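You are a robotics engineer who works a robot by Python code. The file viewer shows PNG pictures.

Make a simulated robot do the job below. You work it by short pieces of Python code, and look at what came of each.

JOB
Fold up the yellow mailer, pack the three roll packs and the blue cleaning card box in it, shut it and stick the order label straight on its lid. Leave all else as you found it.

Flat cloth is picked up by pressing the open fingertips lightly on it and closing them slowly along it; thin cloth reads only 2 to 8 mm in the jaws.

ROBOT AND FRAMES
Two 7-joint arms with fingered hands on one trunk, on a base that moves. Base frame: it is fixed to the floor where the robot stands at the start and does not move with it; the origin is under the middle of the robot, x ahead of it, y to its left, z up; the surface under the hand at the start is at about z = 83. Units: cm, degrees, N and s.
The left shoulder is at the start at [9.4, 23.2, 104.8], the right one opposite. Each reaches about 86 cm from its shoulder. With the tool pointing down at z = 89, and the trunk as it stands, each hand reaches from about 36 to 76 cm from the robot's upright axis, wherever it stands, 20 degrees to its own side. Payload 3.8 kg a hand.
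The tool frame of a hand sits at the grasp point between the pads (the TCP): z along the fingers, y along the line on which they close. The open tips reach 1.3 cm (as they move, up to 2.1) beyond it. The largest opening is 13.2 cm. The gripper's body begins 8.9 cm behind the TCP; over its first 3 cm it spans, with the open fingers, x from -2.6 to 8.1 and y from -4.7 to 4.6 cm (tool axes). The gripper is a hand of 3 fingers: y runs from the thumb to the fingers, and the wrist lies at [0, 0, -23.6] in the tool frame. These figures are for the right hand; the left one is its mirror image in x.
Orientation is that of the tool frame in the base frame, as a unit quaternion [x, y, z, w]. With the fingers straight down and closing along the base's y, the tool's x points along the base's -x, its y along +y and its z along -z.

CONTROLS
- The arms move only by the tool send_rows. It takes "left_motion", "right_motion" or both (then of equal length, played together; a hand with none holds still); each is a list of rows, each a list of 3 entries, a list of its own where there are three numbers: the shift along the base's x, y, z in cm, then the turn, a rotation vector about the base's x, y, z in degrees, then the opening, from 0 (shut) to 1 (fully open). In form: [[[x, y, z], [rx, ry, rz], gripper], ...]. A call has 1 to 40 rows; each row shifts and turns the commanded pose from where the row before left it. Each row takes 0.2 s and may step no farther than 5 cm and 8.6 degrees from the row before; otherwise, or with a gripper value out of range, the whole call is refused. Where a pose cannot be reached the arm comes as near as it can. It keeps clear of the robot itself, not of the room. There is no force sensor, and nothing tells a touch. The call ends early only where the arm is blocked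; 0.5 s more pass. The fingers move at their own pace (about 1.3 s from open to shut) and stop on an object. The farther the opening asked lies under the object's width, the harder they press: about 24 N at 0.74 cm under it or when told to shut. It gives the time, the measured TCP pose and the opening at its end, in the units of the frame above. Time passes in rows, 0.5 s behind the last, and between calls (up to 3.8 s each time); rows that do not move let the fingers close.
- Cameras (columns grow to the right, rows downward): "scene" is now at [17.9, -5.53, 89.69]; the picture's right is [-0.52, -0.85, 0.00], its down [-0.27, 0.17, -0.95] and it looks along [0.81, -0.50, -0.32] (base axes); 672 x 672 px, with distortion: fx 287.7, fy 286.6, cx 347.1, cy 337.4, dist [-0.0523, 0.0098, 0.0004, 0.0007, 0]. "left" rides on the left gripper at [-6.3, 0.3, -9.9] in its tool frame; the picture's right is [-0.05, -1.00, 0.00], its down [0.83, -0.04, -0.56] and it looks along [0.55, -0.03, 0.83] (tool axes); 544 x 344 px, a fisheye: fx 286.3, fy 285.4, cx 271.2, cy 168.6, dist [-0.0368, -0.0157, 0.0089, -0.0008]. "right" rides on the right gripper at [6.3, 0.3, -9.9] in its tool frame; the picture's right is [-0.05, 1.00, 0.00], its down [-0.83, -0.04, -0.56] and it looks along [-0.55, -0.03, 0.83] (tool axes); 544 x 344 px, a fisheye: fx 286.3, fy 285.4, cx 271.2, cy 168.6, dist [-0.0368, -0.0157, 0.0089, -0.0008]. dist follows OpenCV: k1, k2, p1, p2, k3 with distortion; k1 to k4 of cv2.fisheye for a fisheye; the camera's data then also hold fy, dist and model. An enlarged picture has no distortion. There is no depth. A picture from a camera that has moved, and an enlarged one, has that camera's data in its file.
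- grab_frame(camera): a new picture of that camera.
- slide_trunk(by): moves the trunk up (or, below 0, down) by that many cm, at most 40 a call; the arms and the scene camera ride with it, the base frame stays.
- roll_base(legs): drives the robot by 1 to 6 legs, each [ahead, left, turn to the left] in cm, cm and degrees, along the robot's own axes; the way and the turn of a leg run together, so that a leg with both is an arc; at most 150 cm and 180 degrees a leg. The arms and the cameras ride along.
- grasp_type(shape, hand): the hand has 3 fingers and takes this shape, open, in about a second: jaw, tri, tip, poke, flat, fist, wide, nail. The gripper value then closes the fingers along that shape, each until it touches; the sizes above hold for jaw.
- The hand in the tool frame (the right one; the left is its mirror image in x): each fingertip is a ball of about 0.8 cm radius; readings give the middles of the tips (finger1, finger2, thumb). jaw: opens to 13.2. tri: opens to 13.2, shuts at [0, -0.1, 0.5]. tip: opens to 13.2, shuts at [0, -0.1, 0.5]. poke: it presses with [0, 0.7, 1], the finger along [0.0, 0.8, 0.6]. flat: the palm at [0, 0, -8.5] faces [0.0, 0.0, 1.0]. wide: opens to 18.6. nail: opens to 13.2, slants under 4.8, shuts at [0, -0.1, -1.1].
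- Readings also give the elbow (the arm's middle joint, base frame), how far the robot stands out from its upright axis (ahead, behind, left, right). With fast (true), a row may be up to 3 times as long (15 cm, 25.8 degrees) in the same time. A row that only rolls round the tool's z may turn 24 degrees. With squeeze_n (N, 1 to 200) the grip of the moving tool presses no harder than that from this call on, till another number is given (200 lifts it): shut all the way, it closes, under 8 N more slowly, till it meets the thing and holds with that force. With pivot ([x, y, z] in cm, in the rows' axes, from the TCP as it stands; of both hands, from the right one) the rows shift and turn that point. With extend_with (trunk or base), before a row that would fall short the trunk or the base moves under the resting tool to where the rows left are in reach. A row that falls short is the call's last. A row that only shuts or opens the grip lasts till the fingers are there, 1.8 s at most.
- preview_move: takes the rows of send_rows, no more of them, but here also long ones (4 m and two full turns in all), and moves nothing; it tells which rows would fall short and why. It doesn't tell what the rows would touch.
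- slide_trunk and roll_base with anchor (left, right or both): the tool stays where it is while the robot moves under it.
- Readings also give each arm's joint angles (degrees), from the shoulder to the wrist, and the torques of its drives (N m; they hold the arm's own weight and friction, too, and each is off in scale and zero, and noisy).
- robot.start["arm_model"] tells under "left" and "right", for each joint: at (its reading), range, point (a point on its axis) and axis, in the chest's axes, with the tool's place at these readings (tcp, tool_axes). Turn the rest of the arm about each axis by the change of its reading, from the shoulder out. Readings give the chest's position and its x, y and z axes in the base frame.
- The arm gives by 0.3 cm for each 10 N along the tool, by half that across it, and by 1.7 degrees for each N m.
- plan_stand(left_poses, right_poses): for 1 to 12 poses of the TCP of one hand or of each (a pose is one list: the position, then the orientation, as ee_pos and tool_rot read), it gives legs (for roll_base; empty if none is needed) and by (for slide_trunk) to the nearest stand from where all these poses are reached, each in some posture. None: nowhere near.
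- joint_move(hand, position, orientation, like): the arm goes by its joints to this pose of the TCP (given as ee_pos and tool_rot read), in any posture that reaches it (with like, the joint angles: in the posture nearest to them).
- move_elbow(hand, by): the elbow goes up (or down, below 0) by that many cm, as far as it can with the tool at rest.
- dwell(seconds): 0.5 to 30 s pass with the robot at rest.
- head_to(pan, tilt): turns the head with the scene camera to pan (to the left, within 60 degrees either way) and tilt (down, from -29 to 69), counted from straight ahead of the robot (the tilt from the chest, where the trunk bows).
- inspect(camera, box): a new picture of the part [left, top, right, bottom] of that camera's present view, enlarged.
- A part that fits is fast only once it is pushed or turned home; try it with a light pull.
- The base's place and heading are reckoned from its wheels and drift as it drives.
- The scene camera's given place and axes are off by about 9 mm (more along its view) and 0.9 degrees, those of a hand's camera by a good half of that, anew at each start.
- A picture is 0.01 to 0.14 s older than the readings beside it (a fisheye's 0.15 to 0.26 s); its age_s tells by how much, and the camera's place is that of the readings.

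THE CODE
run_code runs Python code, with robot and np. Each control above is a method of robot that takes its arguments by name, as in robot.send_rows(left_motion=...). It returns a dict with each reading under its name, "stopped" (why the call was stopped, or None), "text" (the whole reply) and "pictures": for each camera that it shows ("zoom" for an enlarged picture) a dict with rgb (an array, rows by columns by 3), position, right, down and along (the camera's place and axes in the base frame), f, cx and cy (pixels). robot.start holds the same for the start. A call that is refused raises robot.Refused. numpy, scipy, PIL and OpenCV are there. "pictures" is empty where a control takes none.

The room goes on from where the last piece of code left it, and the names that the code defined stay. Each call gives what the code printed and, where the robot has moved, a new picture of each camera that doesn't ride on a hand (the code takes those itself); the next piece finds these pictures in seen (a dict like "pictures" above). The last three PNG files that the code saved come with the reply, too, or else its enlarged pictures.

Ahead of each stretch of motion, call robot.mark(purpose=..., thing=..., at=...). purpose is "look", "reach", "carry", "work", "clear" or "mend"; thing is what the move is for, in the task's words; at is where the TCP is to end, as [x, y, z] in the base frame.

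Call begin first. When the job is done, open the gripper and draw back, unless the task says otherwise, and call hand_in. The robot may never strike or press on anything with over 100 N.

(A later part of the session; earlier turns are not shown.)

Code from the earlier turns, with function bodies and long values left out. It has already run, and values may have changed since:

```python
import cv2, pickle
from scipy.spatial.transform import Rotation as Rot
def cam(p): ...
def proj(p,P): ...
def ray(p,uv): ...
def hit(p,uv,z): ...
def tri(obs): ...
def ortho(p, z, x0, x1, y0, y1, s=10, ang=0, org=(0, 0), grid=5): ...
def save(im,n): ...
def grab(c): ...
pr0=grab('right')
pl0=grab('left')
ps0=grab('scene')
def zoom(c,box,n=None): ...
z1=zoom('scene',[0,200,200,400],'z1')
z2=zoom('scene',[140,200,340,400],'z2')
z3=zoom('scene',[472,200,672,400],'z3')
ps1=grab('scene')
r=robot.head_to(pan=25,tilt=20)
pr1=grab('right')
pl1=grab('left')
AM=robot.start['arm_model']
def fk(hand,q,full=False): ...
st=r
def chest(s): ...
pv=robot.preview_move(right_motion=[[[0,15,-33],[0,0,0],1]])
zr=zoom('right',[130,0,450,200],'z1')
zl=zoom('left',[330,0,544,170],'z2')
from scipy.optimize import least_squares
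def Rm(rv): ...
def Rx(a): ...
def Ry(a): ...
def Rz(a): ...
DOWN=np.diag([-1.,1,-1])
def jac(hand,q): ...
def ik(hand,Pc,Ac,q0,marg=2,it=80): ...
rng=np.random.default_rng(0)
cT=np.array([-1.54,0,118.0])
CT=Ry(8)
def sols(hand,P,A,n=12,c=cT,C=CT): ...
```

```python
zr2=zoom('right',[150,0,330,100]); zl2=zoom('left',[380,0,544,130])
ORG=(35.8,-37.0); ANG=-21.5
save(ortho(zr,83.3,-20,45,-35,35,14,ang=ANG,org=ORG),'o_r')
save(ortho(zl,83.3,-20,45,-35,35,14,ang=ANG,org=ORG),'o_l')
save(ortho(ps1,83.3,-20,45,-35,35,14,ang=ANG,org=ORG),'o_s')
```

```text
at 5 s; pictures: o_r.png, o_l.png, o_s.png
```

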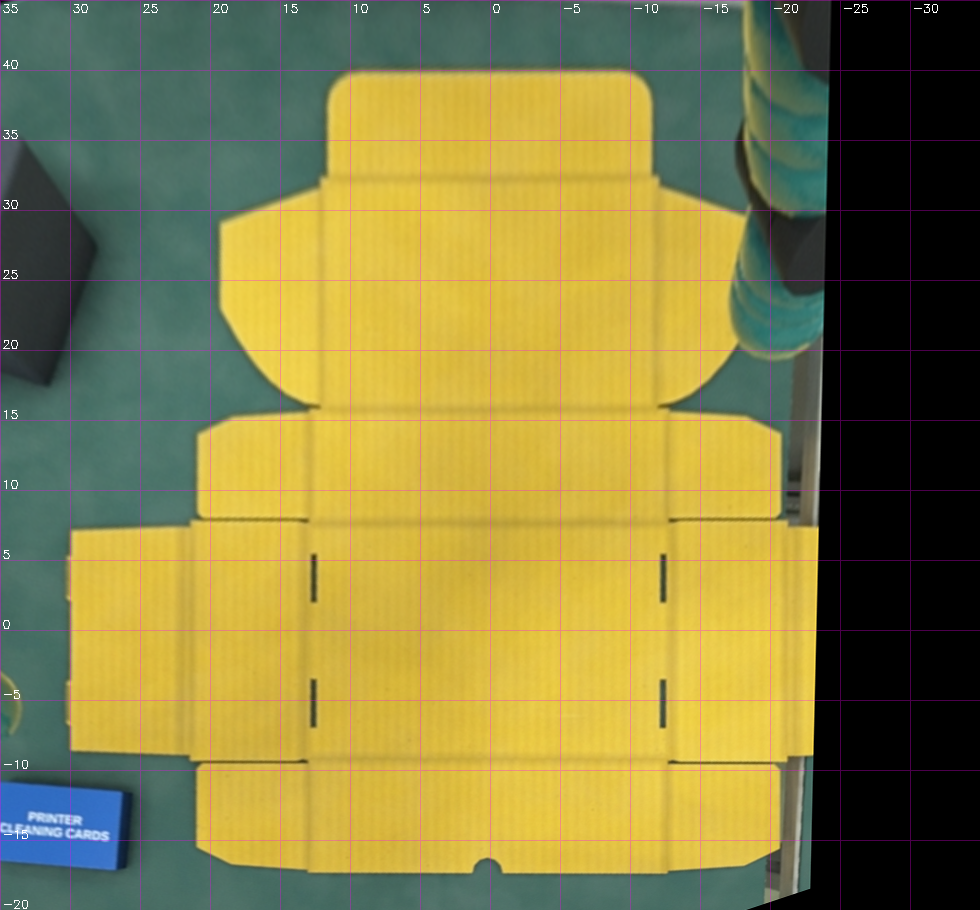

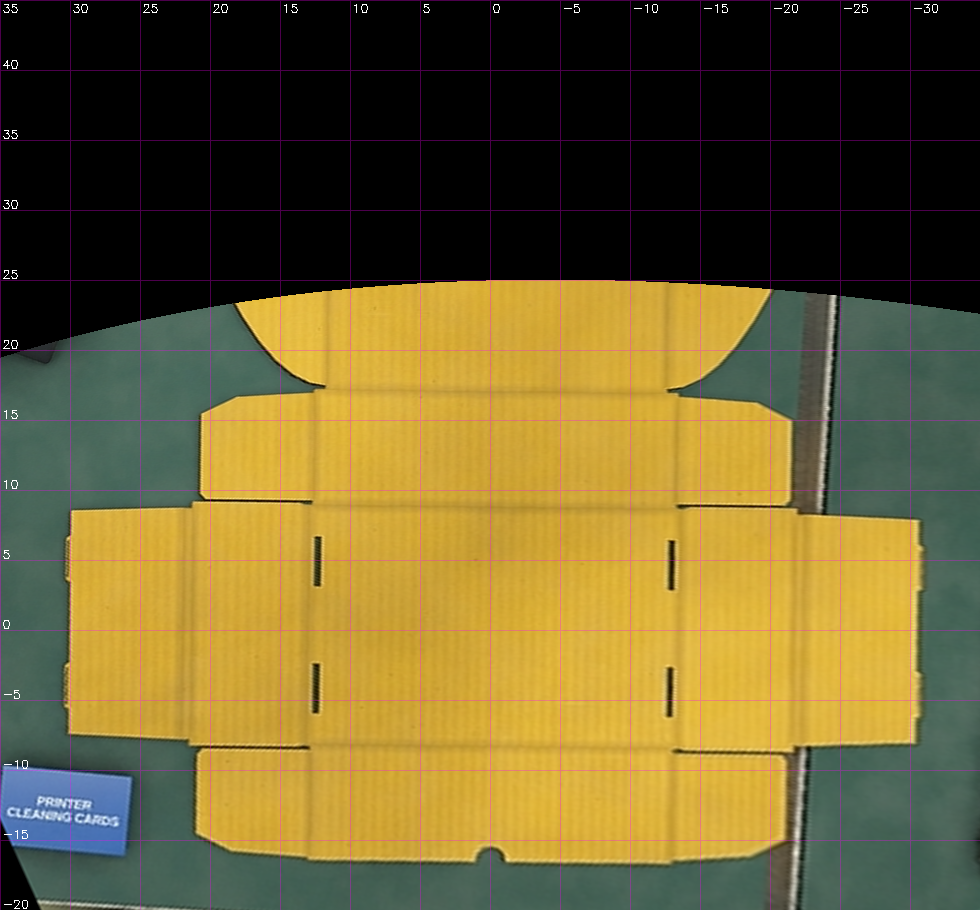

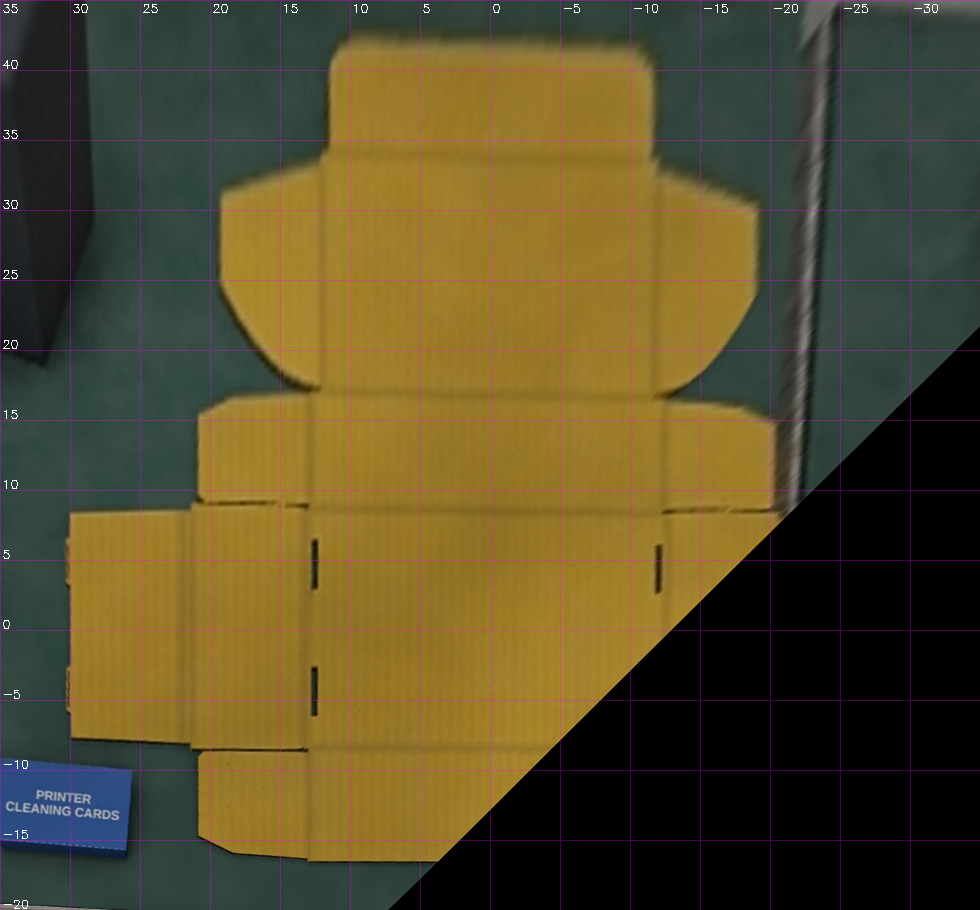

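```python
def pose2(s): return np.array(s['robot x, y, heading'],float)
def leg_to(cur,tgt):
    th=np.radians(tgt[2]-cur[2]); a=np.radians(cur[2])
    d=np.array([[np.cos(a),np.sin(a)],[-np.sin(a),np.cos(a)]])@(np.array(tgt[:2])-cur[:2])
    V=np.eye(2) if abs(th)<1e-6 else np.array([[np.sin(th)/th,-(1-np.cos(th))/th],[(1-np.cos(th))/th,np.sin(th)/th]])
    v=np.linalg.solve(V,d); return [float(v[0]),float(v[1]),float(np.degrees(th))]
a=np.radians(-21.6)
tgt=[35.7-47*np.cos(a),-36.9-47*np.sin(a),-21.6]
leg=leg_to(pose2(st),tgt); print(tgt,leg)
robot.mark(purpose='reach',thing='the yellow mailer',at=[7.5,-60.8,118.2])
st=robot.roll_base(legs=[leg]); print(st['text'])
st=robot.head_to(pan=0,tilt=40)
ps3=grab('scene'); print({k:v for k,v in ps3.items() if k!='rgb'})
```

```text
[np.float64(-7.999494836747807), np.float64(-19.598146023820135), -21.6] [-4.269535854069946, -21.071017820541105, -21.400000000000002]
t: 7.9
left_ee_pos: [20.17, -30.98, 126.59]
left_tool_rot: [0.18, 0.984, 0.0, 0.0]
left_grip_width: 13.18
left_shape: jaw
left_fingertips: [[-1.24, 7.38, 0.53], [1.2, 7.28, 0.43], [0.12, -7.52, 0.41]]
left_joint angles: [121.0, 36.1, -49.8, 92.9, -59.1, 115.2, 6.6]
left_joint torques: [13.67, 3.85, 4.98, -0.56, -0.23, 0.04, -0.04]
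left_elbow: [30.04, -6.23, 136.1]
right_ee_pos: [7.97, -60.77, 118.19]
right_tool_rot: [0.181, 0.983, 0.0, -0.001]
right_grip_width: 13.19
right_shape: jaw
right_fingertips: [[1.2, 7.41, 0.48], [-1.26, 7.37, 0.5], [0.02, -7.51, 0.36]]
right_joint angles: [8.0, 128.4, 25.0, 114.9, 134.4, -92.1, -52.9]
right_joint torques: [4.65, 7.72, 4.26, -4.18, -0.03, 0.0, -0.2]
right_elbow: [-20.98, -67.02, 138.73]
trunk travel left (down, up): [-47.8, 0.3]
robot x, y, heading: [-7.84, -19.83, -20.8]
stands out: [39.1, 28.0, 32.7, 56.8]
chest position: [-9.38, -19.29, 118.14]
chest axes: [[0.9257, -0.3519, -0.1387], [0.3553, 0.9347, 0.0004], [0.1295, -0.0497, 0.9903]]
head pan, tilt: [24.9, 19.9]
{'position': array([ 10.9 , -27.07, 104.01]), 'right': array([-0.36, -0.93,  0.  ]), 'down': array([-0.6 ,  0.23, -0.77]), 'along': array([ 0.72, -0.27, -0.64]), 'f': 287.7, 'cx': 347.1, 'cy': 337.4, 'fy': 286.6, 'dist': array([-0.05,  0.01,  0.  ,  0.  ,  0.  ]), 'model': 'radial', 'age_s': 0.016}
at 9 s; pictures: scene
```

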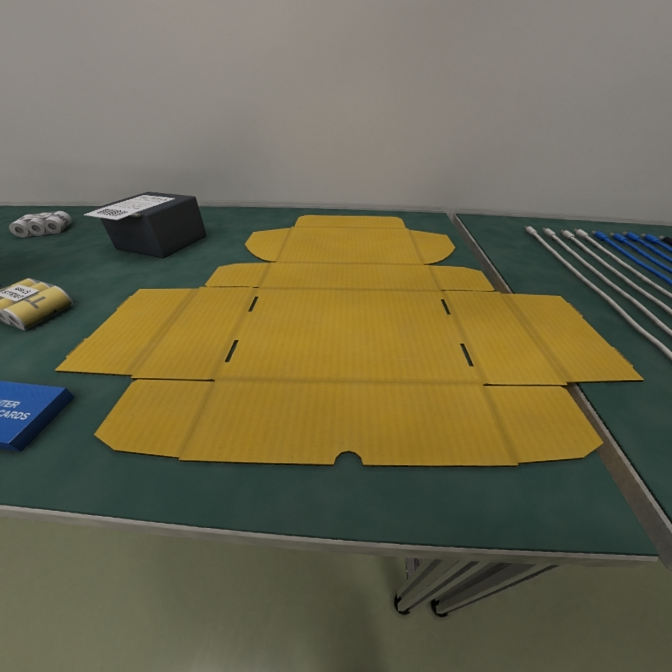

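```python
zA=zoom('scene',[80,380,200,500],'z1')
zB=zoom('scene',[180,200,300,320],'z2')
zC=zoom('scene',[540,330,660,450],'z3')
pr2=grab('right');pl2=grab('left')
```

```text
at 9 s; pictures: z1.png, z2.png, z3.png
```

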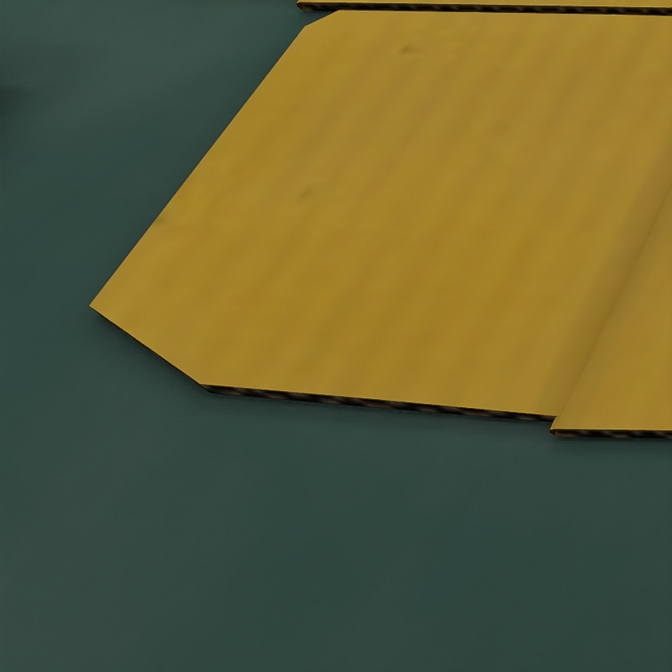

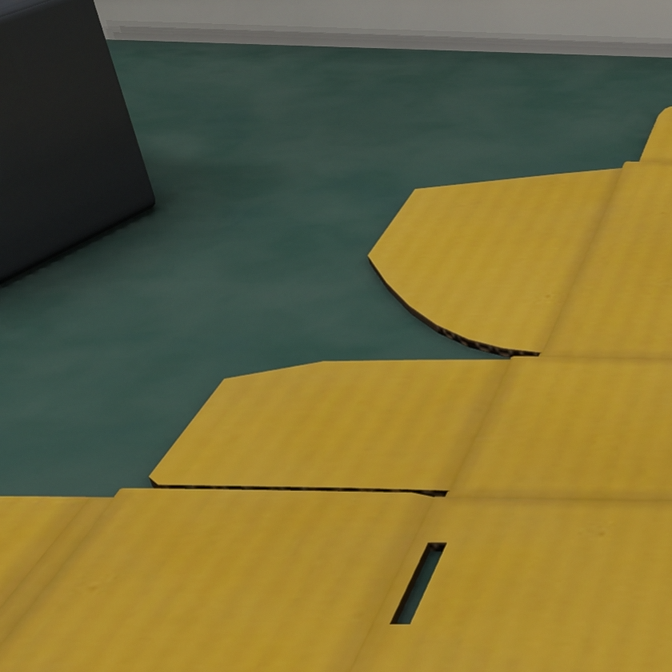

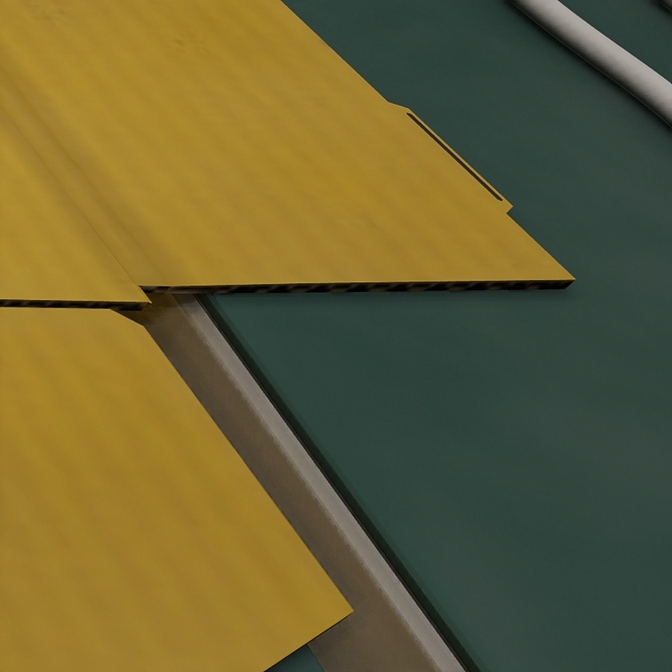

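```python
FE=[]
for s in (1,-1):
    FE+=[(-16.3,13.0*s),(-15.2,20.0*s),(-7.8,30*s),(7.8,30*s),(15.2,20.0*s),(30,19.2*s),(39.8,10.8*s),(16.7,12.5*s),(8.5,21.2*s),(-8.5,21.2*s),(4.5,12.5*s),(-4.5,12.5*s)]
FE+=[(-15.9,0)]
def B0(u,v,z=83.3,org=(35.7,-36.9),ang=-21.6):
    a=np.radians(ang); u=np.asarray(u,float);v=np.asarray(v,float)
    return np.stack([org[0]+u*np.cos(a)-v*np.sin(a),org[1]+u*np.sin(a)+v*np.cos(a),np.zeros_like(u)+z],-1)
def ymask(im):
    im=im.astype(np.float32); y=(im[...,0]-im[...,2]); return y
def patch(p,f,half,s=20,z=83.3):
    g=np.arange(-half,half+1e-6,1/s); U,V=np.meshgrid(f[0]-g,f[1]-g,indexing='ij')
    uv=proj(p,B0(U,V,z)).astype(np.float32); h,w=p['rgb'].shape[:2]
    ok=(uv[...,0]>0)&(uv[...,0]<w-1)&(uv[...,1]>0)&(uv[...,1]<h-1)
    y=cv2.remap(ymask(p['rgb']),uv[...,0],uv[...,1],cv2.INTER_LINEAR)
    hi=np.percentile(y[ok],85) if ok.any() else 1
    return np.clip((y+12)/(0.9*hi+12+1e-6),0,1).astype(np.float32),ok
# fresh zooms of each feature from the present stand
def zoom_at(c,p,P,half,n=None):
    uv=proj(p,P); h,w=p['rgb'].shape[:2]
    if not(0<uv[0]<w and 0<uv[1]<h): return None
    l=int(np.clip(uv[0]-half,0,w-2*half)); t=int(np.clip(uv[1]-half,0,h-2*half))
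    return zoom(c,[l,t,l+2*half,t+2*half],n)
now={}
for c,p in (('scene',ps3),('right',pr2),('left',pl2)):
    for i,f in enumerate(FE):
        z=zoom_at(c,p,B0(*f),60 if c=='scene' else 46)
        if z is not None: now[c,i]=z
print(len(now))
save(pr2['rgb'],'a');save(pl2['rgb'],'b')
```

```text
57
at 9 s; pictures: a.png, b.png
```

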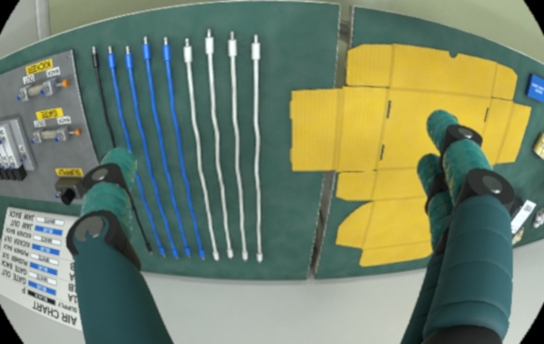

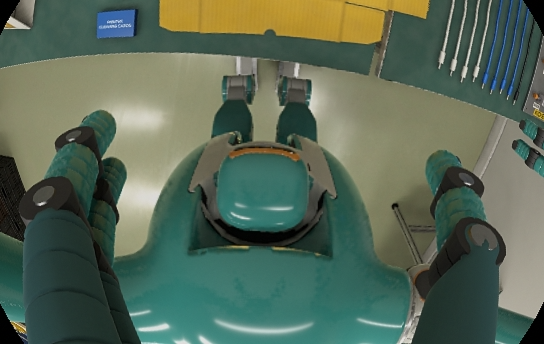

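```python
views=[('scene',0,z1),('scene',0,z2),('scene',0,z3),('scene',0,ps0),('scene',0,ps1),('right',0,pr0),('right',0,zr),('right',0,zr2),('left',0,pl0),('left',0,zl),('left',0,zl2)]
obs=[]
for i,f in enumerate(FE):
    ref=now['scene',i]
    hf=2.4 if abs(f[0])==4.5 or abs(f[1])==20 or f[0]>39 else 1.5
    T,ok=patch(ref,f,hf)
    obs.append(('scene',1,ref,i,proj(ref,B0(*f)),1.0))
    for c,g,p in views+[(c,1,now[c,i]) for c in('right','left') if (c,i) in now]:
        if p is ps0 : continue
        mg=2.5 if p['position'][2]>95 else 5
        I,ok=patch(p,f,hf+mg)
        if ok.mean()<0.5: continue
        I[~ok]=-1
        r_=cv2.matchTemplate(I,T,cv2.TM_SQDIFF); k=np.unravel_index(r_.argmin(),r_.shape)
        sc=r_.min()/T.size/T.var()
        if sc>(0.25 if abs(f[0])!=4.5 else 0.6) or min(k)==0 or max(k)==r_.shape[0]-1: continue
        du=-(k[0]/20-mg); dv=-(k[1]/20-mg)
        obs.append((c,g,p,i,proj(p,B0(f[0]+du,f[1]+dv)),sc))
print(len(obs))
ci={'scene':0,'right':1,'left':2}
rays=[]
for c,g,p,i,uv,sc in obs:
    o,D=ray(p,uv); cc,Rc=cam(p); rays.append((ci[c],g,i,o,Rc,Rc@D[0]))
O1=np.array([-7.84,-19.83,0])
def res(x,show=False):
    M=x[:18].reshape(3,6); b=x[18:21]; X=x[21:].reshape(-1,3); out=[]
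    Rs=[Rm(m[3:]) for m in M]; Rb=Rz(b[2])
    for k,g,i,o,Rc,d in rays:
        o2=o+Rc.T@M[k,:3]; D=Rc.T@(Rs[k]@d)
        if g==0: o2=Rb@(o2-O1)+O1+[b[0],b[1],0]; D=Rb@D
        w=X[i]-o2; out.append((w/np.linalg.norm(w)-D)/0.0015)
    out=np.array(out)
    if show: return out
    pri=np.r_[(M[:,:3]/np.array([[0.6],[0.35],[0.35]])).ravel(),(M[:,3:]/np.array([[0.6],[0.35],[0.35]])).ravel(),b/[0.7,0.7,0.7]]
    return np.r_[out.ravel(),pri]
x0=np.r_[np.zeros(21),np.array([B0(*f) for f in FE]).ravel()]
sol=least_squares(res,x0,loss='soft_l1'); x=sol.x
print(x[:18].reshape(3,6),x[18:21]); e=np.linalg.norm(res(x,True),axis=1); print(np.median(e),np.percentile(e,90))
X=x[21:].reshape(-1,3)
for i,f in enumerate(FE):
    q=Rz(21.6)@(X[i]-[35.7,-36.9,0]); print(f,q,sum(1 for r_ in rays if r_[2]==i))
```

```text
168
[[-0.66 -0.   -0.39 -0.55  0.72 -0.47]
 [-0.17  0.12  0.19 -0.05  0.06  0.38]
 [-0.31  0.08  0.79 -0.29  0.12 -0.18]] [-0.05  0.06  0.1 ]
0.6038548089313628 1.621350169432054
(-16.3, 13.0) [-16.78  13.28  83.31] 9
(-15.2, 20.0) [-15.75  20.11  83.37] 9
(-7.8, 30) [-8.56 29.59 83.49] 6
(7.8, 30) [ 6.54 29.44 83.35] 8
(15.2, 20.0) [13.78 19.69 83.38] 7
(30, 19.2) [27.76 18.64 83.21] 2
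(39.8, 10.8) [37.3  10.55 83.4 ] 2
(16.7, 12.5) [15.31 12.46 83.45] 5
(8.5, 21.2) [ 7.39 21.02 83.34] 7
(-8.5, 21.2) [-9.11 21.26 83.32] 8
(4.5, 12.5) [ 3.62 12.53 83.37] 7
(-4.5, 12.5) [-5.16 12.66 83.38] 8
(-16.3, -13.0) [-16.76 -12.81  83.41] 7
(-15.2, -20.0) [-15.65 -19.95  83.5 ] 6
(-7.8, -30) [ -8.18 -30.1   83.6 ] 6
(7.8, -30) [  7.26 -29.9   83.57] 6
(15.2, -20.0) [ 14.49 -19.83  83.54] 8
(30, -19.2) [ 28.92 -18.77  83.54] 6
(39.8, -10.8) [ 37.68 -10.49  83.59] 5
(16.7, -12.5) [ 15.83 -12.34  83.5 ] 7
(8.5, -21.2) [  7.92 -21.02  83.54] 6
(-8.5, -21.2) [ -8.92 -21.13  83.5 ] 6
(4.5, -12.5) [  3.89 -12.28  83.49] 10
(-4.5, -12.5) [ -4.99 -12.29  83.47] 9
(-15.9, 0) [-16.37   0.31  83.41] 8
at 9 s; pictures: none, as the robot has not moved
```

```python
from scipy.spatial.transform import Slerp
MOUNT={c:x[:18].reshape(3,6)[k].copy() for c,k in ci.items()}
def fix(p,c):
    p=dict(p); o,Rc=cam(p); m=MOUNT[c]
    R2=Rm(m[3:]).T@Rc
    p['position']=o+Rc.T@m[:3]; p['right'],p['down'],p['along']=R2; p['cam']=c; return p
def G(c): return fix(grab(c),c)
def Z(c,box,n=None): return fix(zoom(c,[int(b) for b in box],n),c)
# box frame
BOX={'o':np.array([35.7,-36.9,83.15])+Rz(-21.6)@[-0.65,0.1,0],'a':-21.3}
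def toW(p): return BOX['o']+np.asarray(p,float)@Rz(BOX['a']).T
def toB(P): return (np.asarray(P,float)-BOX['o'])@Rz(BOX['a'])
def RW(R): return Rz(BOX['a'])@R
def RB(R): return Rz(BOX['a']).T@R
def meas(h,s=None):
    s=s or st; return np.array(s[h+'_ee_pos'],float),Rot.from_quat(s[h+'_tool_rot']).as_matrix()
CMD={h:list(meas(h))+[1.0] for h in('left','right')}
def tips(h,s=None):
    s=s or st; P,R=meas(h,s); return P+np.array(s[h+'_fingertips'])@R.T
def tool(z,y):
    z=np.array(z,float); z/=np.linalg.norm(z); y=np.array(y,float); y-=z*(y@z); y/=np.linalg.norm(y)
    return np.stack([np.cross(y,z),y,z],1)
def dense(h,wps,start=None):
    # wps: (p_box,R_box,grip,step_cm) ; returns list of world poses, one per row
    P0,R0,g0=start or CMD[h]; out=[]
    for w in wps:
        P1=P0 if w[0] is None else toW(w[0]); R1=R0 if w[1] is None else RW(w[1]); g1=g0 if len(w)<3 or w[2] is None else w[2]
        sp=w[3] if len(w)>3 else 4.0
        rv=Rot.from_matrix(R1@R0.T).as_rotvec()
        n=int(-sp) if sp<0 else int(max(1,np.ceil(np.linalg.norm(P1-P0)/sp-1e-6),np.ceil(np.degrees(np.linalg.norm(rv))/8.3)))
        for k in range(1,n+1):
            t=k/n; out.append((P0+(P1-P0)*t,Rot.from_rotvec(rv*t).as_matrix()@R0,g0+(g1-g0)*t))
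        P0,R0,g0=P1,R1,g1
    return out
def rows(h,D):
    P0,R0,_=CMD[h]; out=[]
    for P,R,g in D:
        out.append([[float(v) for v in P-P0],[float(v) for v in np.degrees(Rot.from_matrix(R@R0.T).as_rotvec())],float(np.clip(g,0,1))]); P0,R0=P,R
    return out
def show(s=None):
    s=s or st
    for h in('left','right'):
        P,R=meas(h,s); e=RB(np.eye(3))@(P-CMD[h][0]); er=np.degrees(Rot.from_matrix(R@CMD[h][1].T).as_rotvec())
        print(h,'tcp',toB(P),'err',e,'rot err',RB(np.eye(3))@er,'w',s[h+'_grip_width'],'\n  tips',np.round(toB(tips(h,s)),2).tolist(),'\n  q',s[h+'_joint angles'],'elbow',toB(s[h+'_elbow']),'\n  tau',s[h+'_joint torques'])
def go(left=None,right=None,dry=False,quiet=False,**kw):
    global st
    D={h:dense(h,w) for h,w in(('left',left),('right',right)) if w}
    n=max(len(d) for d in D.values())
    for h in D: D[h]+= [D[h][-1]]*(n-len(D[h]))
    for k in range(0,n,40):
        args={h+'_motion':rows(h,D[h][k:k+40]) for h in D}
        if dry:
            print(n,'rows;',robot.preview_move(**args)['text']); return
        st=robot.send_rows(**args,**kw)
        if st['stopped']:
            print('STOPPED',st['stopped'])
            for h in D: CMD[h]=list(meas(h))+[D[h][min(k+39,n-1)][2]]
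            show(); raise RuntimeError('stopped')
        for h in D: CMD[h]=list(D[h][min(k+39,n-1)])
    if not quiet: show()
def mark(purpose,thing,p): robot.mark(purpose=purpose,thing=thing,at=[round(float(v),1) for v in toW(p)])
def bsols(h,p,R,n=14):
    c,C=chest(st); S=sols(h,toW(p),RW(R),n=n,c=c,C=C); S.sort(key=lambda s:-s[2])
    for q,el,m in S: print(h,np.round(q),'elbow',np.round(toB(el)),'margin',round(m))
def top(p,w=0.25,u0=-22,u1=45,v0=-35,v1=35,s=14,n='top'):
    im=ortho(p,BOX['o'][2]+w,u0,u1,v0,v1,s,ang=BOX['a'],org=BOX['o'][:2]); save(im,n)
show()
RL0=tool([0,0,-1],[0,1,0]); RR0=tool([0,0,-1],[-1,0,0])
go(left=[([1,7,5],RL0,0)],dry=True)
bsols('right',[-14.5,-7,4],RR0); bsols('right',[-14.5,-7,4],tool([0,0,-1],[1,0,0]))
top(fix(ps3,'scene'))
```

```text
left tcp [-15.97  -0.18  43.43] err [0. 0. 0.] rot err [0. 0. 0.] w 13.18 
  tips [[-14.8, 7.21, 42.89], [-17.24, 7.08, 42.99], [-16.01, -7.71, 43.03]] 
  q [121.0, 36.1, -49.8, 92.9, -59.1, 115.2, 6.6] elbow [-15.68  25.97  53.08] 
  tau [14.16, 3.84, 5.31, -0.35, -0.22, 0.01, -0.07]
right tcp [-16.52 -32.37  35.05] err [0. 0. 0.] rot err [0. 0. 0.] w 13.19 
  tips [[-17.78, -24.97, 34.57], [-15.32, -25.0, 34.54], [-16.48, -39.88, 34.69]] 
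  q [8.0, 128.4, 25.0, 114.9, 134.4, -92.1, -52.9] elbow [-41.22 -48.76  55.58] 
  tau [5.05, 7.65, 4.51, -3.93, -0.01, 0.02, -0.13]
11 rows; every row is in reach
left fingertips at the last pose, as now bent (base frame): [[42.4, -24.0, 87.6], [40.2, -23.1, 87.7], [35.9, -37.4, 87.7]]
right [ 112.   42. -113.  124.  -92.   52.  101.] elbow [-13. -31.  46.] margin 20
right [ 111.   42. -112.  124.  -92.   53.  101.] elbow [-13. -31.  45.] margin 20
right [  60.   36.  -56.  124. -113.  106.   89.] elbow [-17. -36.  21.] margin 9
right [ 135.   24. -139.  123.  -71.   21.   93.] elbow [-17. -19.  55.] margin 8
right [  54.   32.  -50.  123. -117.  113.   86.] elbow [-19. -35.  17.] margin 2
right [ 116.   40. -118.  124.  -90.   47.  -79.] elbow [-13. -29.  48.] margin 20
right [ 113.   41. -114.  124.   89.  -50.  101.] elbow [-13. -30.  47.] margin 20
right [  64.   39.  -61.  124.   70. -101.   92.] elbow [-16. -36.  23.] margin 14
right [ 135.   24. -138.  123.  108.  -21.   94.] elbow [-17. -19.  55.] margin 9
right [  56.   34.  -52.  123. -116.  111.  -93.] elbow [-19. -35.  18.] margin 4
right [  54.   32.  -50.  123.   63. -113.   86.] elbow [-19. -35.  17.] margin 2
at 9 s; pictures: scene, top.png
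```

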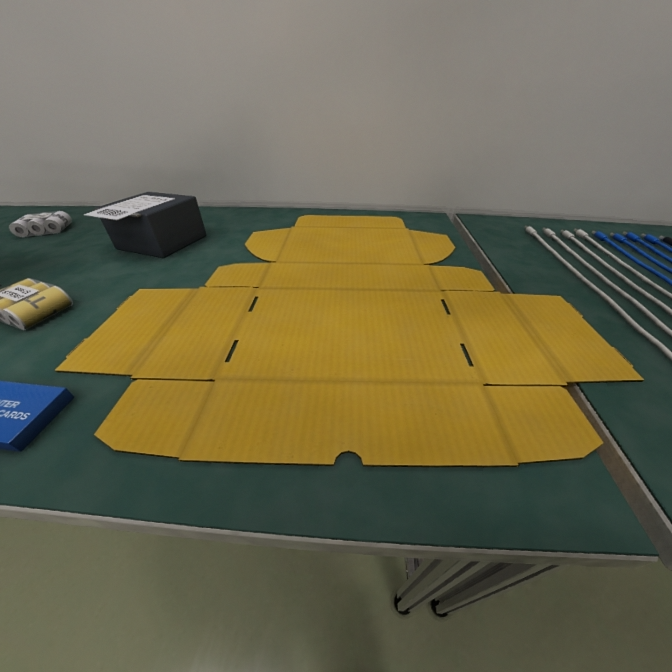

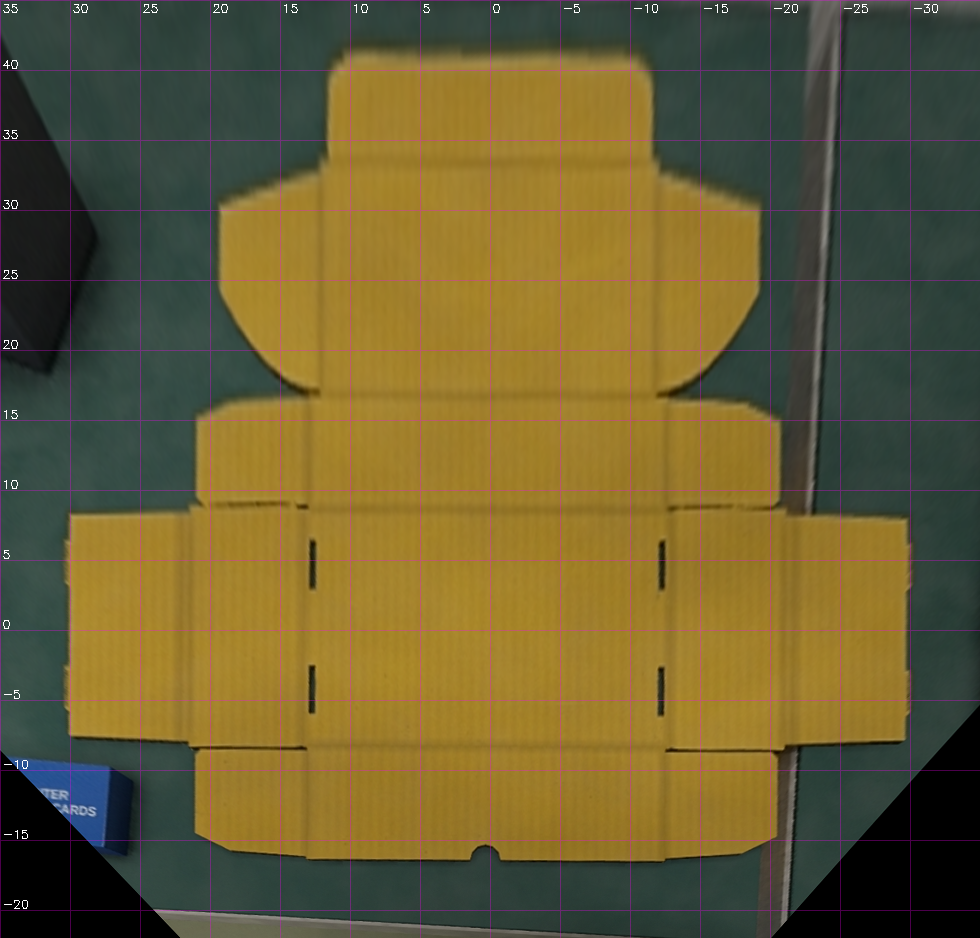

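```python
BOX['o']=toW([0.1,0.3,0]); BOX['a']=-21.6
for yy in (1,-1):
    go(right=[([-14.0,-7,5],tool([0,0,-1],[yy,0,0]),0.35)],dry=True)
    go(right=[([-6,-20,20],tool([0,0,-1],[yy,1,0]),0.7),([-14.0,-7,5],tool([0,0,-1],[yy,0,0]),0.35)],dry=True)
```

```text
11 rows; right hand would fall short: row 8, 9, 10, 11 (row 8: joint 1, 2 at its end (1 is at the shoulder); short by 3.7 cm and 8.0 degrees; another posture of the arm reaches the last pose; with extend_with the robot looks for a place from which the rows are in reach)
right fingertips at the last pose, as now bent (base frame): [[27.1, -39.3, 87.7], [26.2, -41.5, 87.7], [12.8, -34.9, 87.8]]
12 rows; right hand would fall short: row 7, 8, 9, 10, 11, 12 (row 7: joint 1, 2 at its end (1 is at the shoulder); short by 3.6 cm and 7.0 degrees; another posture of the arm reaches the last pose; with extend_with the robot looks for a place from which the rows are in reach)
right fingertips at the last pose, as now bent (base frame): [[27.1, -39.2, 87.7], [26.2, -41.5, 87.7], [12.8, -34.9, 87.8]]
11 rows; right hand would fall short: row 8, 9, 10, 11 (row 8: joint 1, 2 at its end (1 is at the shoulder); short by 3.6 cm and 8.0 degrees; another posture of the arm reaches the last pose; with extend_with the robot looks for a place from which the rows are in reach)
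right fingertips at the last pose, as now bent (base frame): [[12.4, -36.0, 87.7], [13.3, -33.8, 87.7], [26.7, -40.4, 87.8]]
12 rows; right hand would fall short: row 7, 8, 9, 10, 11, 12 (row 7: joint 1, 2 at its end (1 is at the shoulder); short by 3.6 cm and 8.0 degrees; another posture of the arm reaches the last pose; with extend_with the robot looks for a place from which the rows are in reach)
right fingertips at the last pose, as now bent (base frame): [[12.4, -36.0, 87.7], [13.3, -33.8, 87.7], [26.7, -40.4, 87.8]]
at 9 s; pictures: scene
```

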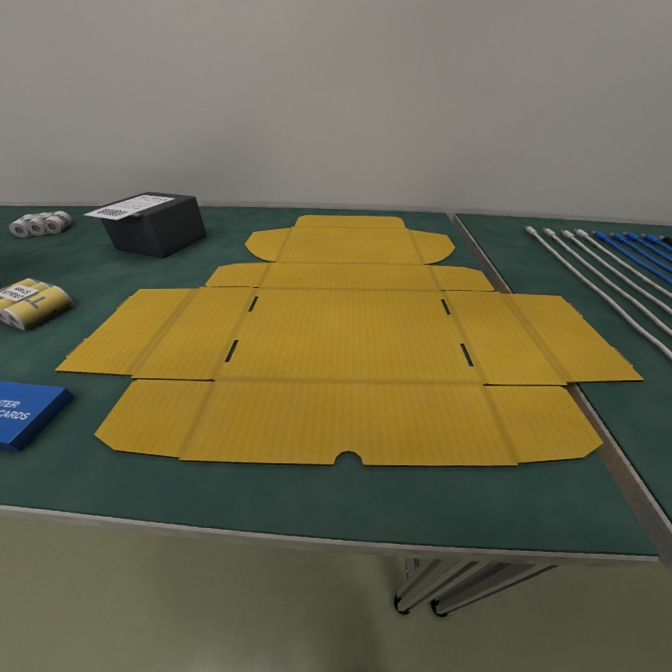

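```python
def jmove(h,p,R,like=None):
    global st
    kw={} if like is None else {'like':[float(v) for v in like]}
    st=robot.joint_move(hand=h,position=[float(v) for v in toW(p)],orientation=[float(v) for v in Rot.from_matrix(RW(R)).as_quat()],**kw)
    if st['stopped']: print('STOPPED',st['stopped']); CMD[h][:2]=list(meas(h))
    else: CMD[h][:2]=[toW(p),RW(R)]
def shape(h,s):
    global st
    st=robot.grasp_type(shape=s,hand=h); CMD[h][2]=1.0
mark('reach','the front wall of the yellow mailer',[-14.5,-7,3])
shape('right','nail')
jmove('right',[-14.5,-9,13],RR0,like=[88,45,-88,124,80,-78,-85])
show()
go(left=[([0,7,3.5],RL0,0,4.2)],right=[([-14.8,-7,3],RR0,0.33,-10)])
ps4=G('scene')
```

```text
left tcp [-16.04  -0.58  43.42] err [ 0.03 -0.01 -0.01] rot err [ 0.11  0.02 -0.  ] w 13.18 
  tips [[-14.91, 6.82, 42.89], [-17.35, 6.68, 42.99], [-16.04, -8.1, 43.01]] 
  q [120.9, 36.0, -49.8, 92.9, -59.1, 115.2, 6.5] elbow [-15.91  25.58  53.08] 
  tau [14.54, 3.53, 5.29, -0.27, -0.18, -0.01, -0.05]
right tcp [-14.5   -9.08  13.05] err [ 0.   -0.08  0.05] rot err [ 0.25 -0.03 -0.16] w 13.19 
  tips [[-21.91, -10.26, 12.56], [-21.87, -7.8, 12.55], [-6.99, -9.12, 12.69]] 
  q [91.6, 52.4, -74.4, 128.1, 92.2, -85.4, -84.2] elbow [-14.57 -38.88  38.64] 
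  tau [11.72, 3.97, 6.09, -0.59, -0.04, 0.03, -0.22]
left tcp [-15.44  -0.24  41.89] err [-15.44  -7.24  38.39] rot err [0.   0.   0.87] w 12.37 
  tips [[-14.38, 6.57, 41.27], [-16.79, 6.54, 41.3], [-15.38, -7.1, 41.42]] 
  q [119.9, 37.5, -51.9, 95.0, -59.5, 112.8, 5.5] elbow [-15.59  26.73  52.44] 
  tau [13.83, 3.98, 5.28, -0.74, -0.25, -0.03, -0.11]
right tcp [-14.56  -8.95  12.08] err [ 0.24 -1.95  9.08] rot err [ 0.25 -0.03 -0.16] w 12.75 
  tips [[-21.3, -10.18, 11.4], [-21.34, -7.71, 11.37], [-7.74, -8.96, 11.42]] 
  q [90.8, 51.9, -75.2, 128.2, 90.7, -84.9, -83.8] elbow [-14.49 -39.06  37.97] 
  tau [11.55, 3.97, 5.2, -0.67, -0.09, 0.07, -0.2]
at 15 s; pictures: scene
```

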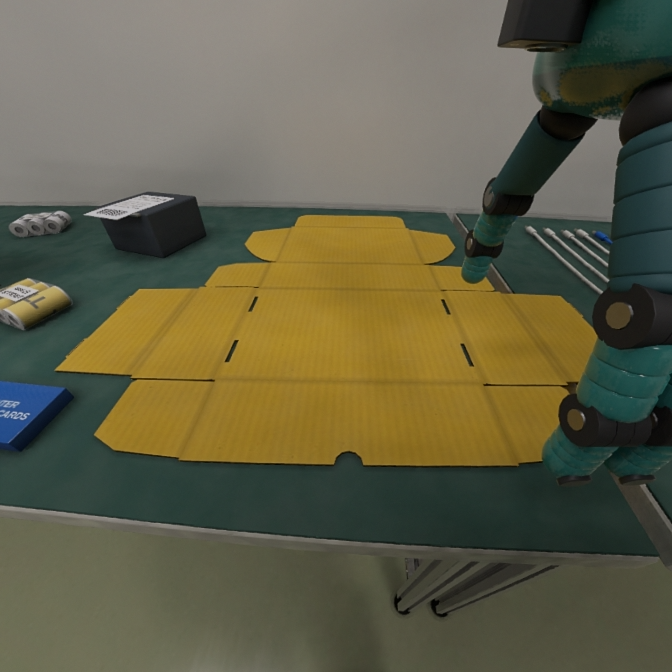

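```python
print(st['text'])
for k in ('left','right'): CMD[k]=list(meas(k))+[st[k+'_grip_width']/13.19]
Z('scene',[530,380,670,520],'z1')
p=G('right'); save(cv2.resize(p['rgb'],None,fx=2,fy=2),'a'); print(toB(p['position']))
p=G('left'); save(cv2.resize(p['rgb'],None,fx=2,fy=2),'b')
```

```text
t: 15.4
left_ee_pos: [20.89, -30.86, 125.04]
left_tool_rot: [0.18, 0.984, 0.0, 0.0]
left_grip_width: 12.37
left_shape: jaw
left_fingertips: [[-1.16, 6.79, 0.62], [1.25, 6.8, 0.59], [0.04, -6.86, 0.47]]
left_joint angles: [119.9, 37.5, -51.9, 95.0, -59.5, 112.8, 5.5]
left_joint torques: [13.83, 3.98, 5.28, -0.74, -0.25, -0.03, -0.11]
left_elbow: [30.68, -5.73, 135.59]
left hand out of reach, approached as far as the arm can: row 1 (row 1: the arm would meet the other arm; short by 2.2 cm and 0.0 degrees)
right_ee_pos: [18.5, -39.28, 95.23]
right_tool_rot: [-0.561, 0.828, 0.001, 0.002]
right_grip_width: 12.75
right_shape: nail
right_fingertips: [[1.26, 6.73, 0.67], [-1.21, 6.78, 0.71], [0.0, -6.82, 0.66]]
right_joint angles: [90.8, 51.9, -75.2, 128.2, 90.7, -84.9, -83.8]
right_joint torques: [11.55, 3.97, 5.2, -0.67, -0.09, 0.07, -0.2]
right_elbow: [7.48, -67.31, 121.12]
left joints allow a turn about the tool's z of: [180.0, -200.0]
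right joints allow a turn about the tool's z of: [250.0, -80.0]
trunk travel left (down, up): [-47.8, 0.3]
robot x, y, heading: [-7.84, -19.83, -20.8]
stands out: [39.7, 28.0, 33.5, 44.9]
chest position: [-9.35, -19.26, 118.14]
chest axes: [[0.9257, -0.352, -0.1388], [0.3554, 0.9347, 0.0], [0.1297, -0.0493, 0.9903]]
head pan, tilt: [-0.1, 39.9]
[-14.73 -15.02  21.76]
at 15 s; pictures: z1.png, a.png, b.png
```

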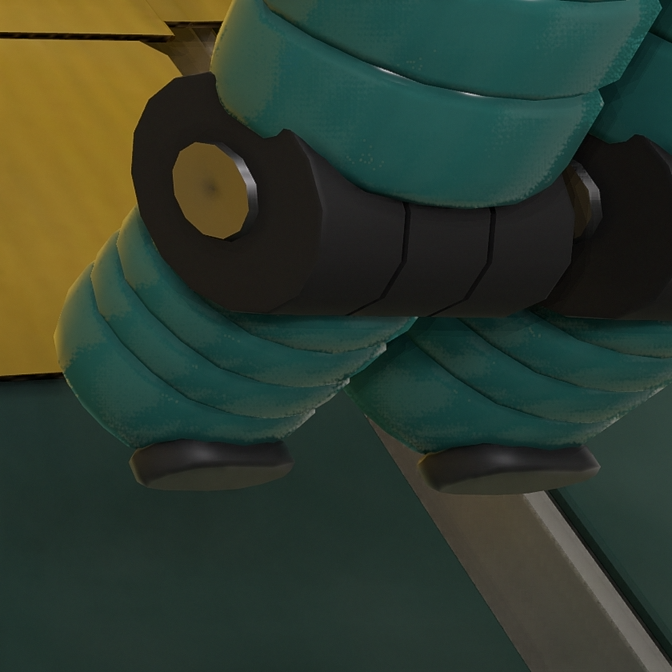

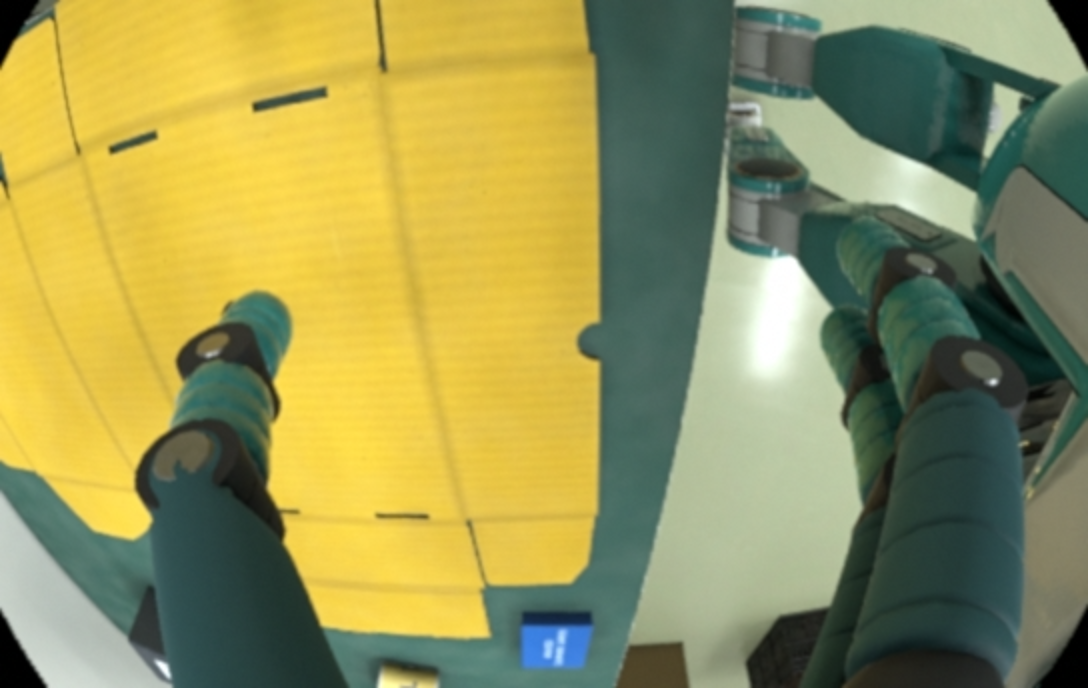

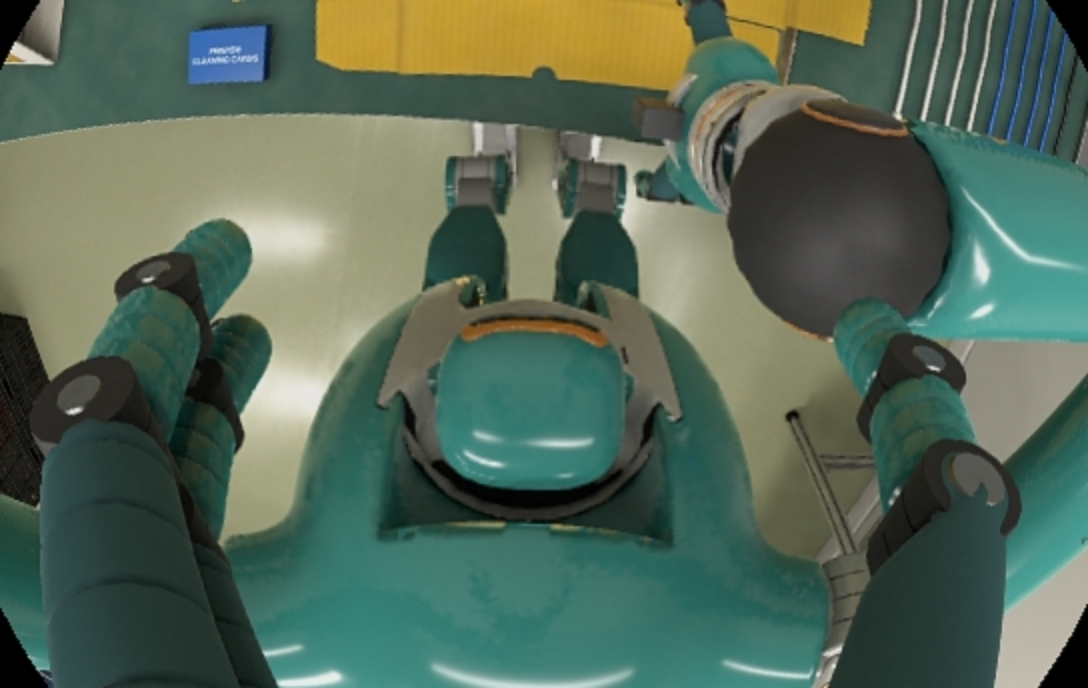

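```python
def go(left=None,right=None,dry=False,quiet=False,check=True,**kw):
    global st
    D={h:dense(h,w) for h,w in(('left',left),('right',right)) if w}
    n=max(len(d) for d in D.values())
    for h in D: D[h]+= [D[h][-1]]*(n-len(D[h]))
    for k in range(0,n,40):
        args={h+'_motion':rows(h,D[h][k:k+40]) for h in D}
        if dry or check:
            t=robot.preview_move(**args)['text']
            bad='fall short' in t
            if dry or bad: print(n,'rows;',t.split('\n')[0] if not bad else t)
            if dry: return not bad
            if bad: raise RuntimeError('preview falls short')
        st=robot.send_rows(**args,**kw)
        short=[l for l in st['text'].split('\n') if 'out of reach' in l]
        if st['stopped'] or short:
            print('STOPPED',st['stopped'],short)
            for h in D: CMD[h]=list(meas(h))+[D[h][min(k+39,n-1)][2]]
            show(); raise RuntimeError('stopped')
        for h in D: CMD[h]=list(D[h][min(k+39,n-1)])
    if not quiet: show()
mark('reach','the base and front wall of the yellow mailer',[0,7,3.5])
go(left=[([-12,3,41],RL0,0.8,-1),([-6,7,34],RL0,0.55,-3),([0,8,20],RL0,0.1,-4),([0,7,3.5],RL0,0,-4)],right=[([-14.8,-7,3.2],RR0,0.33,-6)])
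ps4=G('scene')
```

```text
left tcp [0.01 6.6  3.46] err [ 0.01 -0.4  -0.04] rot err [ 0.09  0.13 -0.08] w 0.0 
  tips [[1.28, 7.05, 2.77], [-1.22, 7.03, 2.81], [0.03, 5.57, 3.1]] 
  q [90.6, 38.9, -87.3, 89.9, -90.6, 74.2, -21.4] elbow [-12.76  32.07  35.59] 
  tau [17.36, 3.52, 5.94, 1.78, -0.35, -0.08, 0.0]
right tcp [-14.96  -6.78   2.97] err [-0.16  0.22 -0.23] rot err [-0.22 -0.13 -0.16] w 4.2 
  tips [[-17.97, -7.95, 3.94], [-17.94, -5.53, 3.96], [-11.8, -6.77, 4.22]] 
  q [83.9, 43.5, -84.1, 123.3, 77.1, -79.8, -81.0] elbow [-13.29 -35.98  32.77] 
  tau [11.7, 3.97, 5.37, 0.39, -0.01, 0.11, -0.2]
at 18 s; pictures: scene
```

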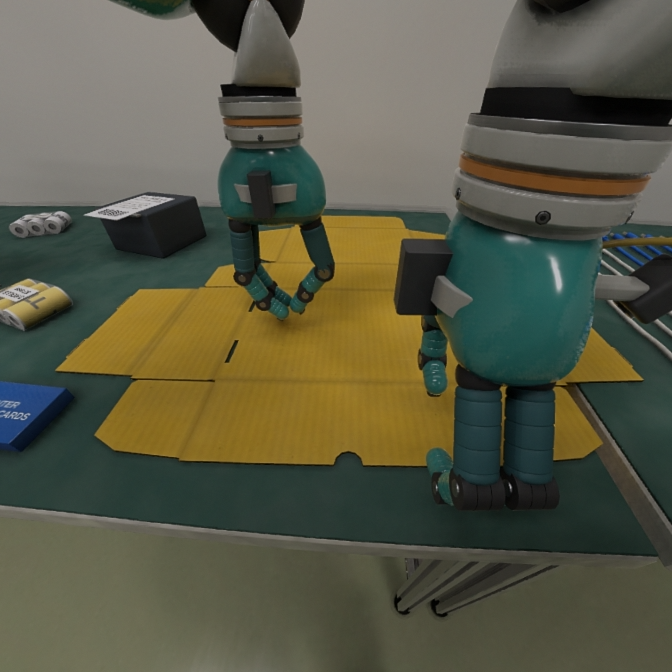

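```python
for k in ('left','right'): CMD[k][:2]=list(meas(k))
def draw(p,pts,n,rad=0.8,col=(255,0,0)):
    im=p['rgb'].copy()
    for P in pts:
        uv=proj(p,P); d=np.linalg.norm(P-p['position'])
        if uv[0]<-1000: continue
        if rad:
            o=p['position']; a=(P-o)/d; e1=np.cross(a,[0,0,1.]); e1/=np.linalg.norm(e1); e2=np.cross(a,e1)
            c=proj(p,[P+rad*(np.cos(t)*e1+np.sin(t)*e2) for t in np.linspace(0,6.283,30)])
            cv2.polylines(im,[np.int32(np.round(c))],True,col,1)
        cv2.circle(im,(int(round(uv[0])),int(round(uv[1]))),2,col,-1)
    save(im,n)
def zat(c,p,half,n=None):
    base=G(c); uv=proj(base,toW(p)); h,w=base['rgb'].shape[:2]
    l=int(np.clip(uv[0]-half,0,w-2*half)); t=int(np.clip(uv[1]-half,0,h-2*half))
    return Z(c,[l,t,l+2*half,t+2*half],n)
a=zat('scene',[0,6.6,5],56); draw(a,tips('left'),'z1')
b=zat('scene',[-15,-7,4],80); draw(b,tips('right'),'z2')
c_=zat('left',[-15,-7,5],46); draw(c_,tips('right'),'z3')
```

```text
at 18 s; pictures: z1.png, z2.png, z3.png
```

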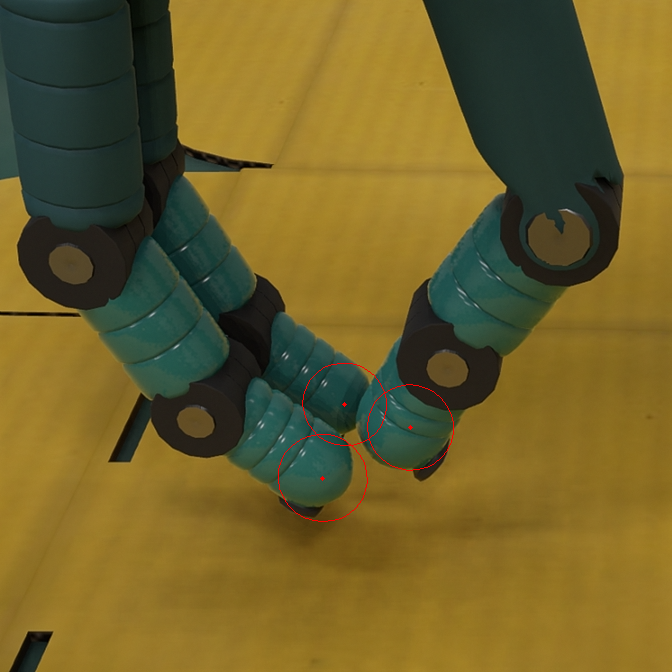

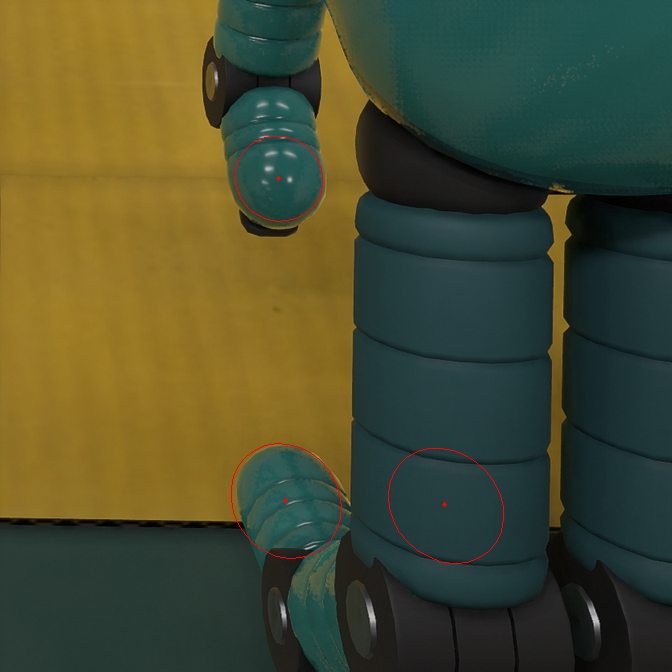

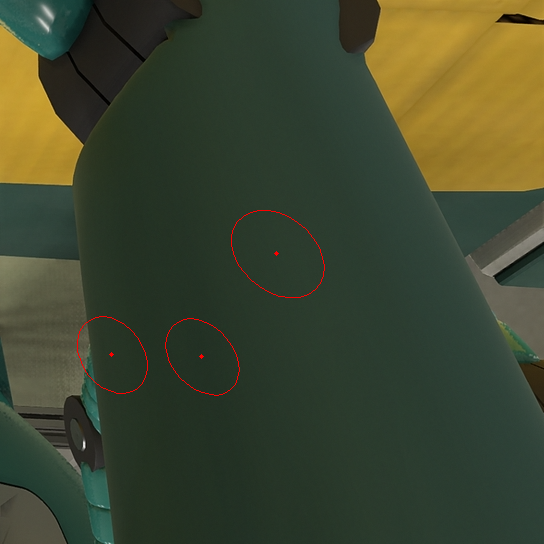

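```python
b=zat('right',[-15,-7.5,4],130); draw(b,tips('right'),'z2')
b2=zat('right',[-18,-7.9,3.6],50); draw(b2,tips('right'),'z1')
print(st['right_fingertips'])
```

```text
[[1.18, 3.0, -0.97], [-1.24, 2.98, -1.0], [-0.01, -3.16, -1.24]]
at 18 s; pictures: z2.png, z1.png
```

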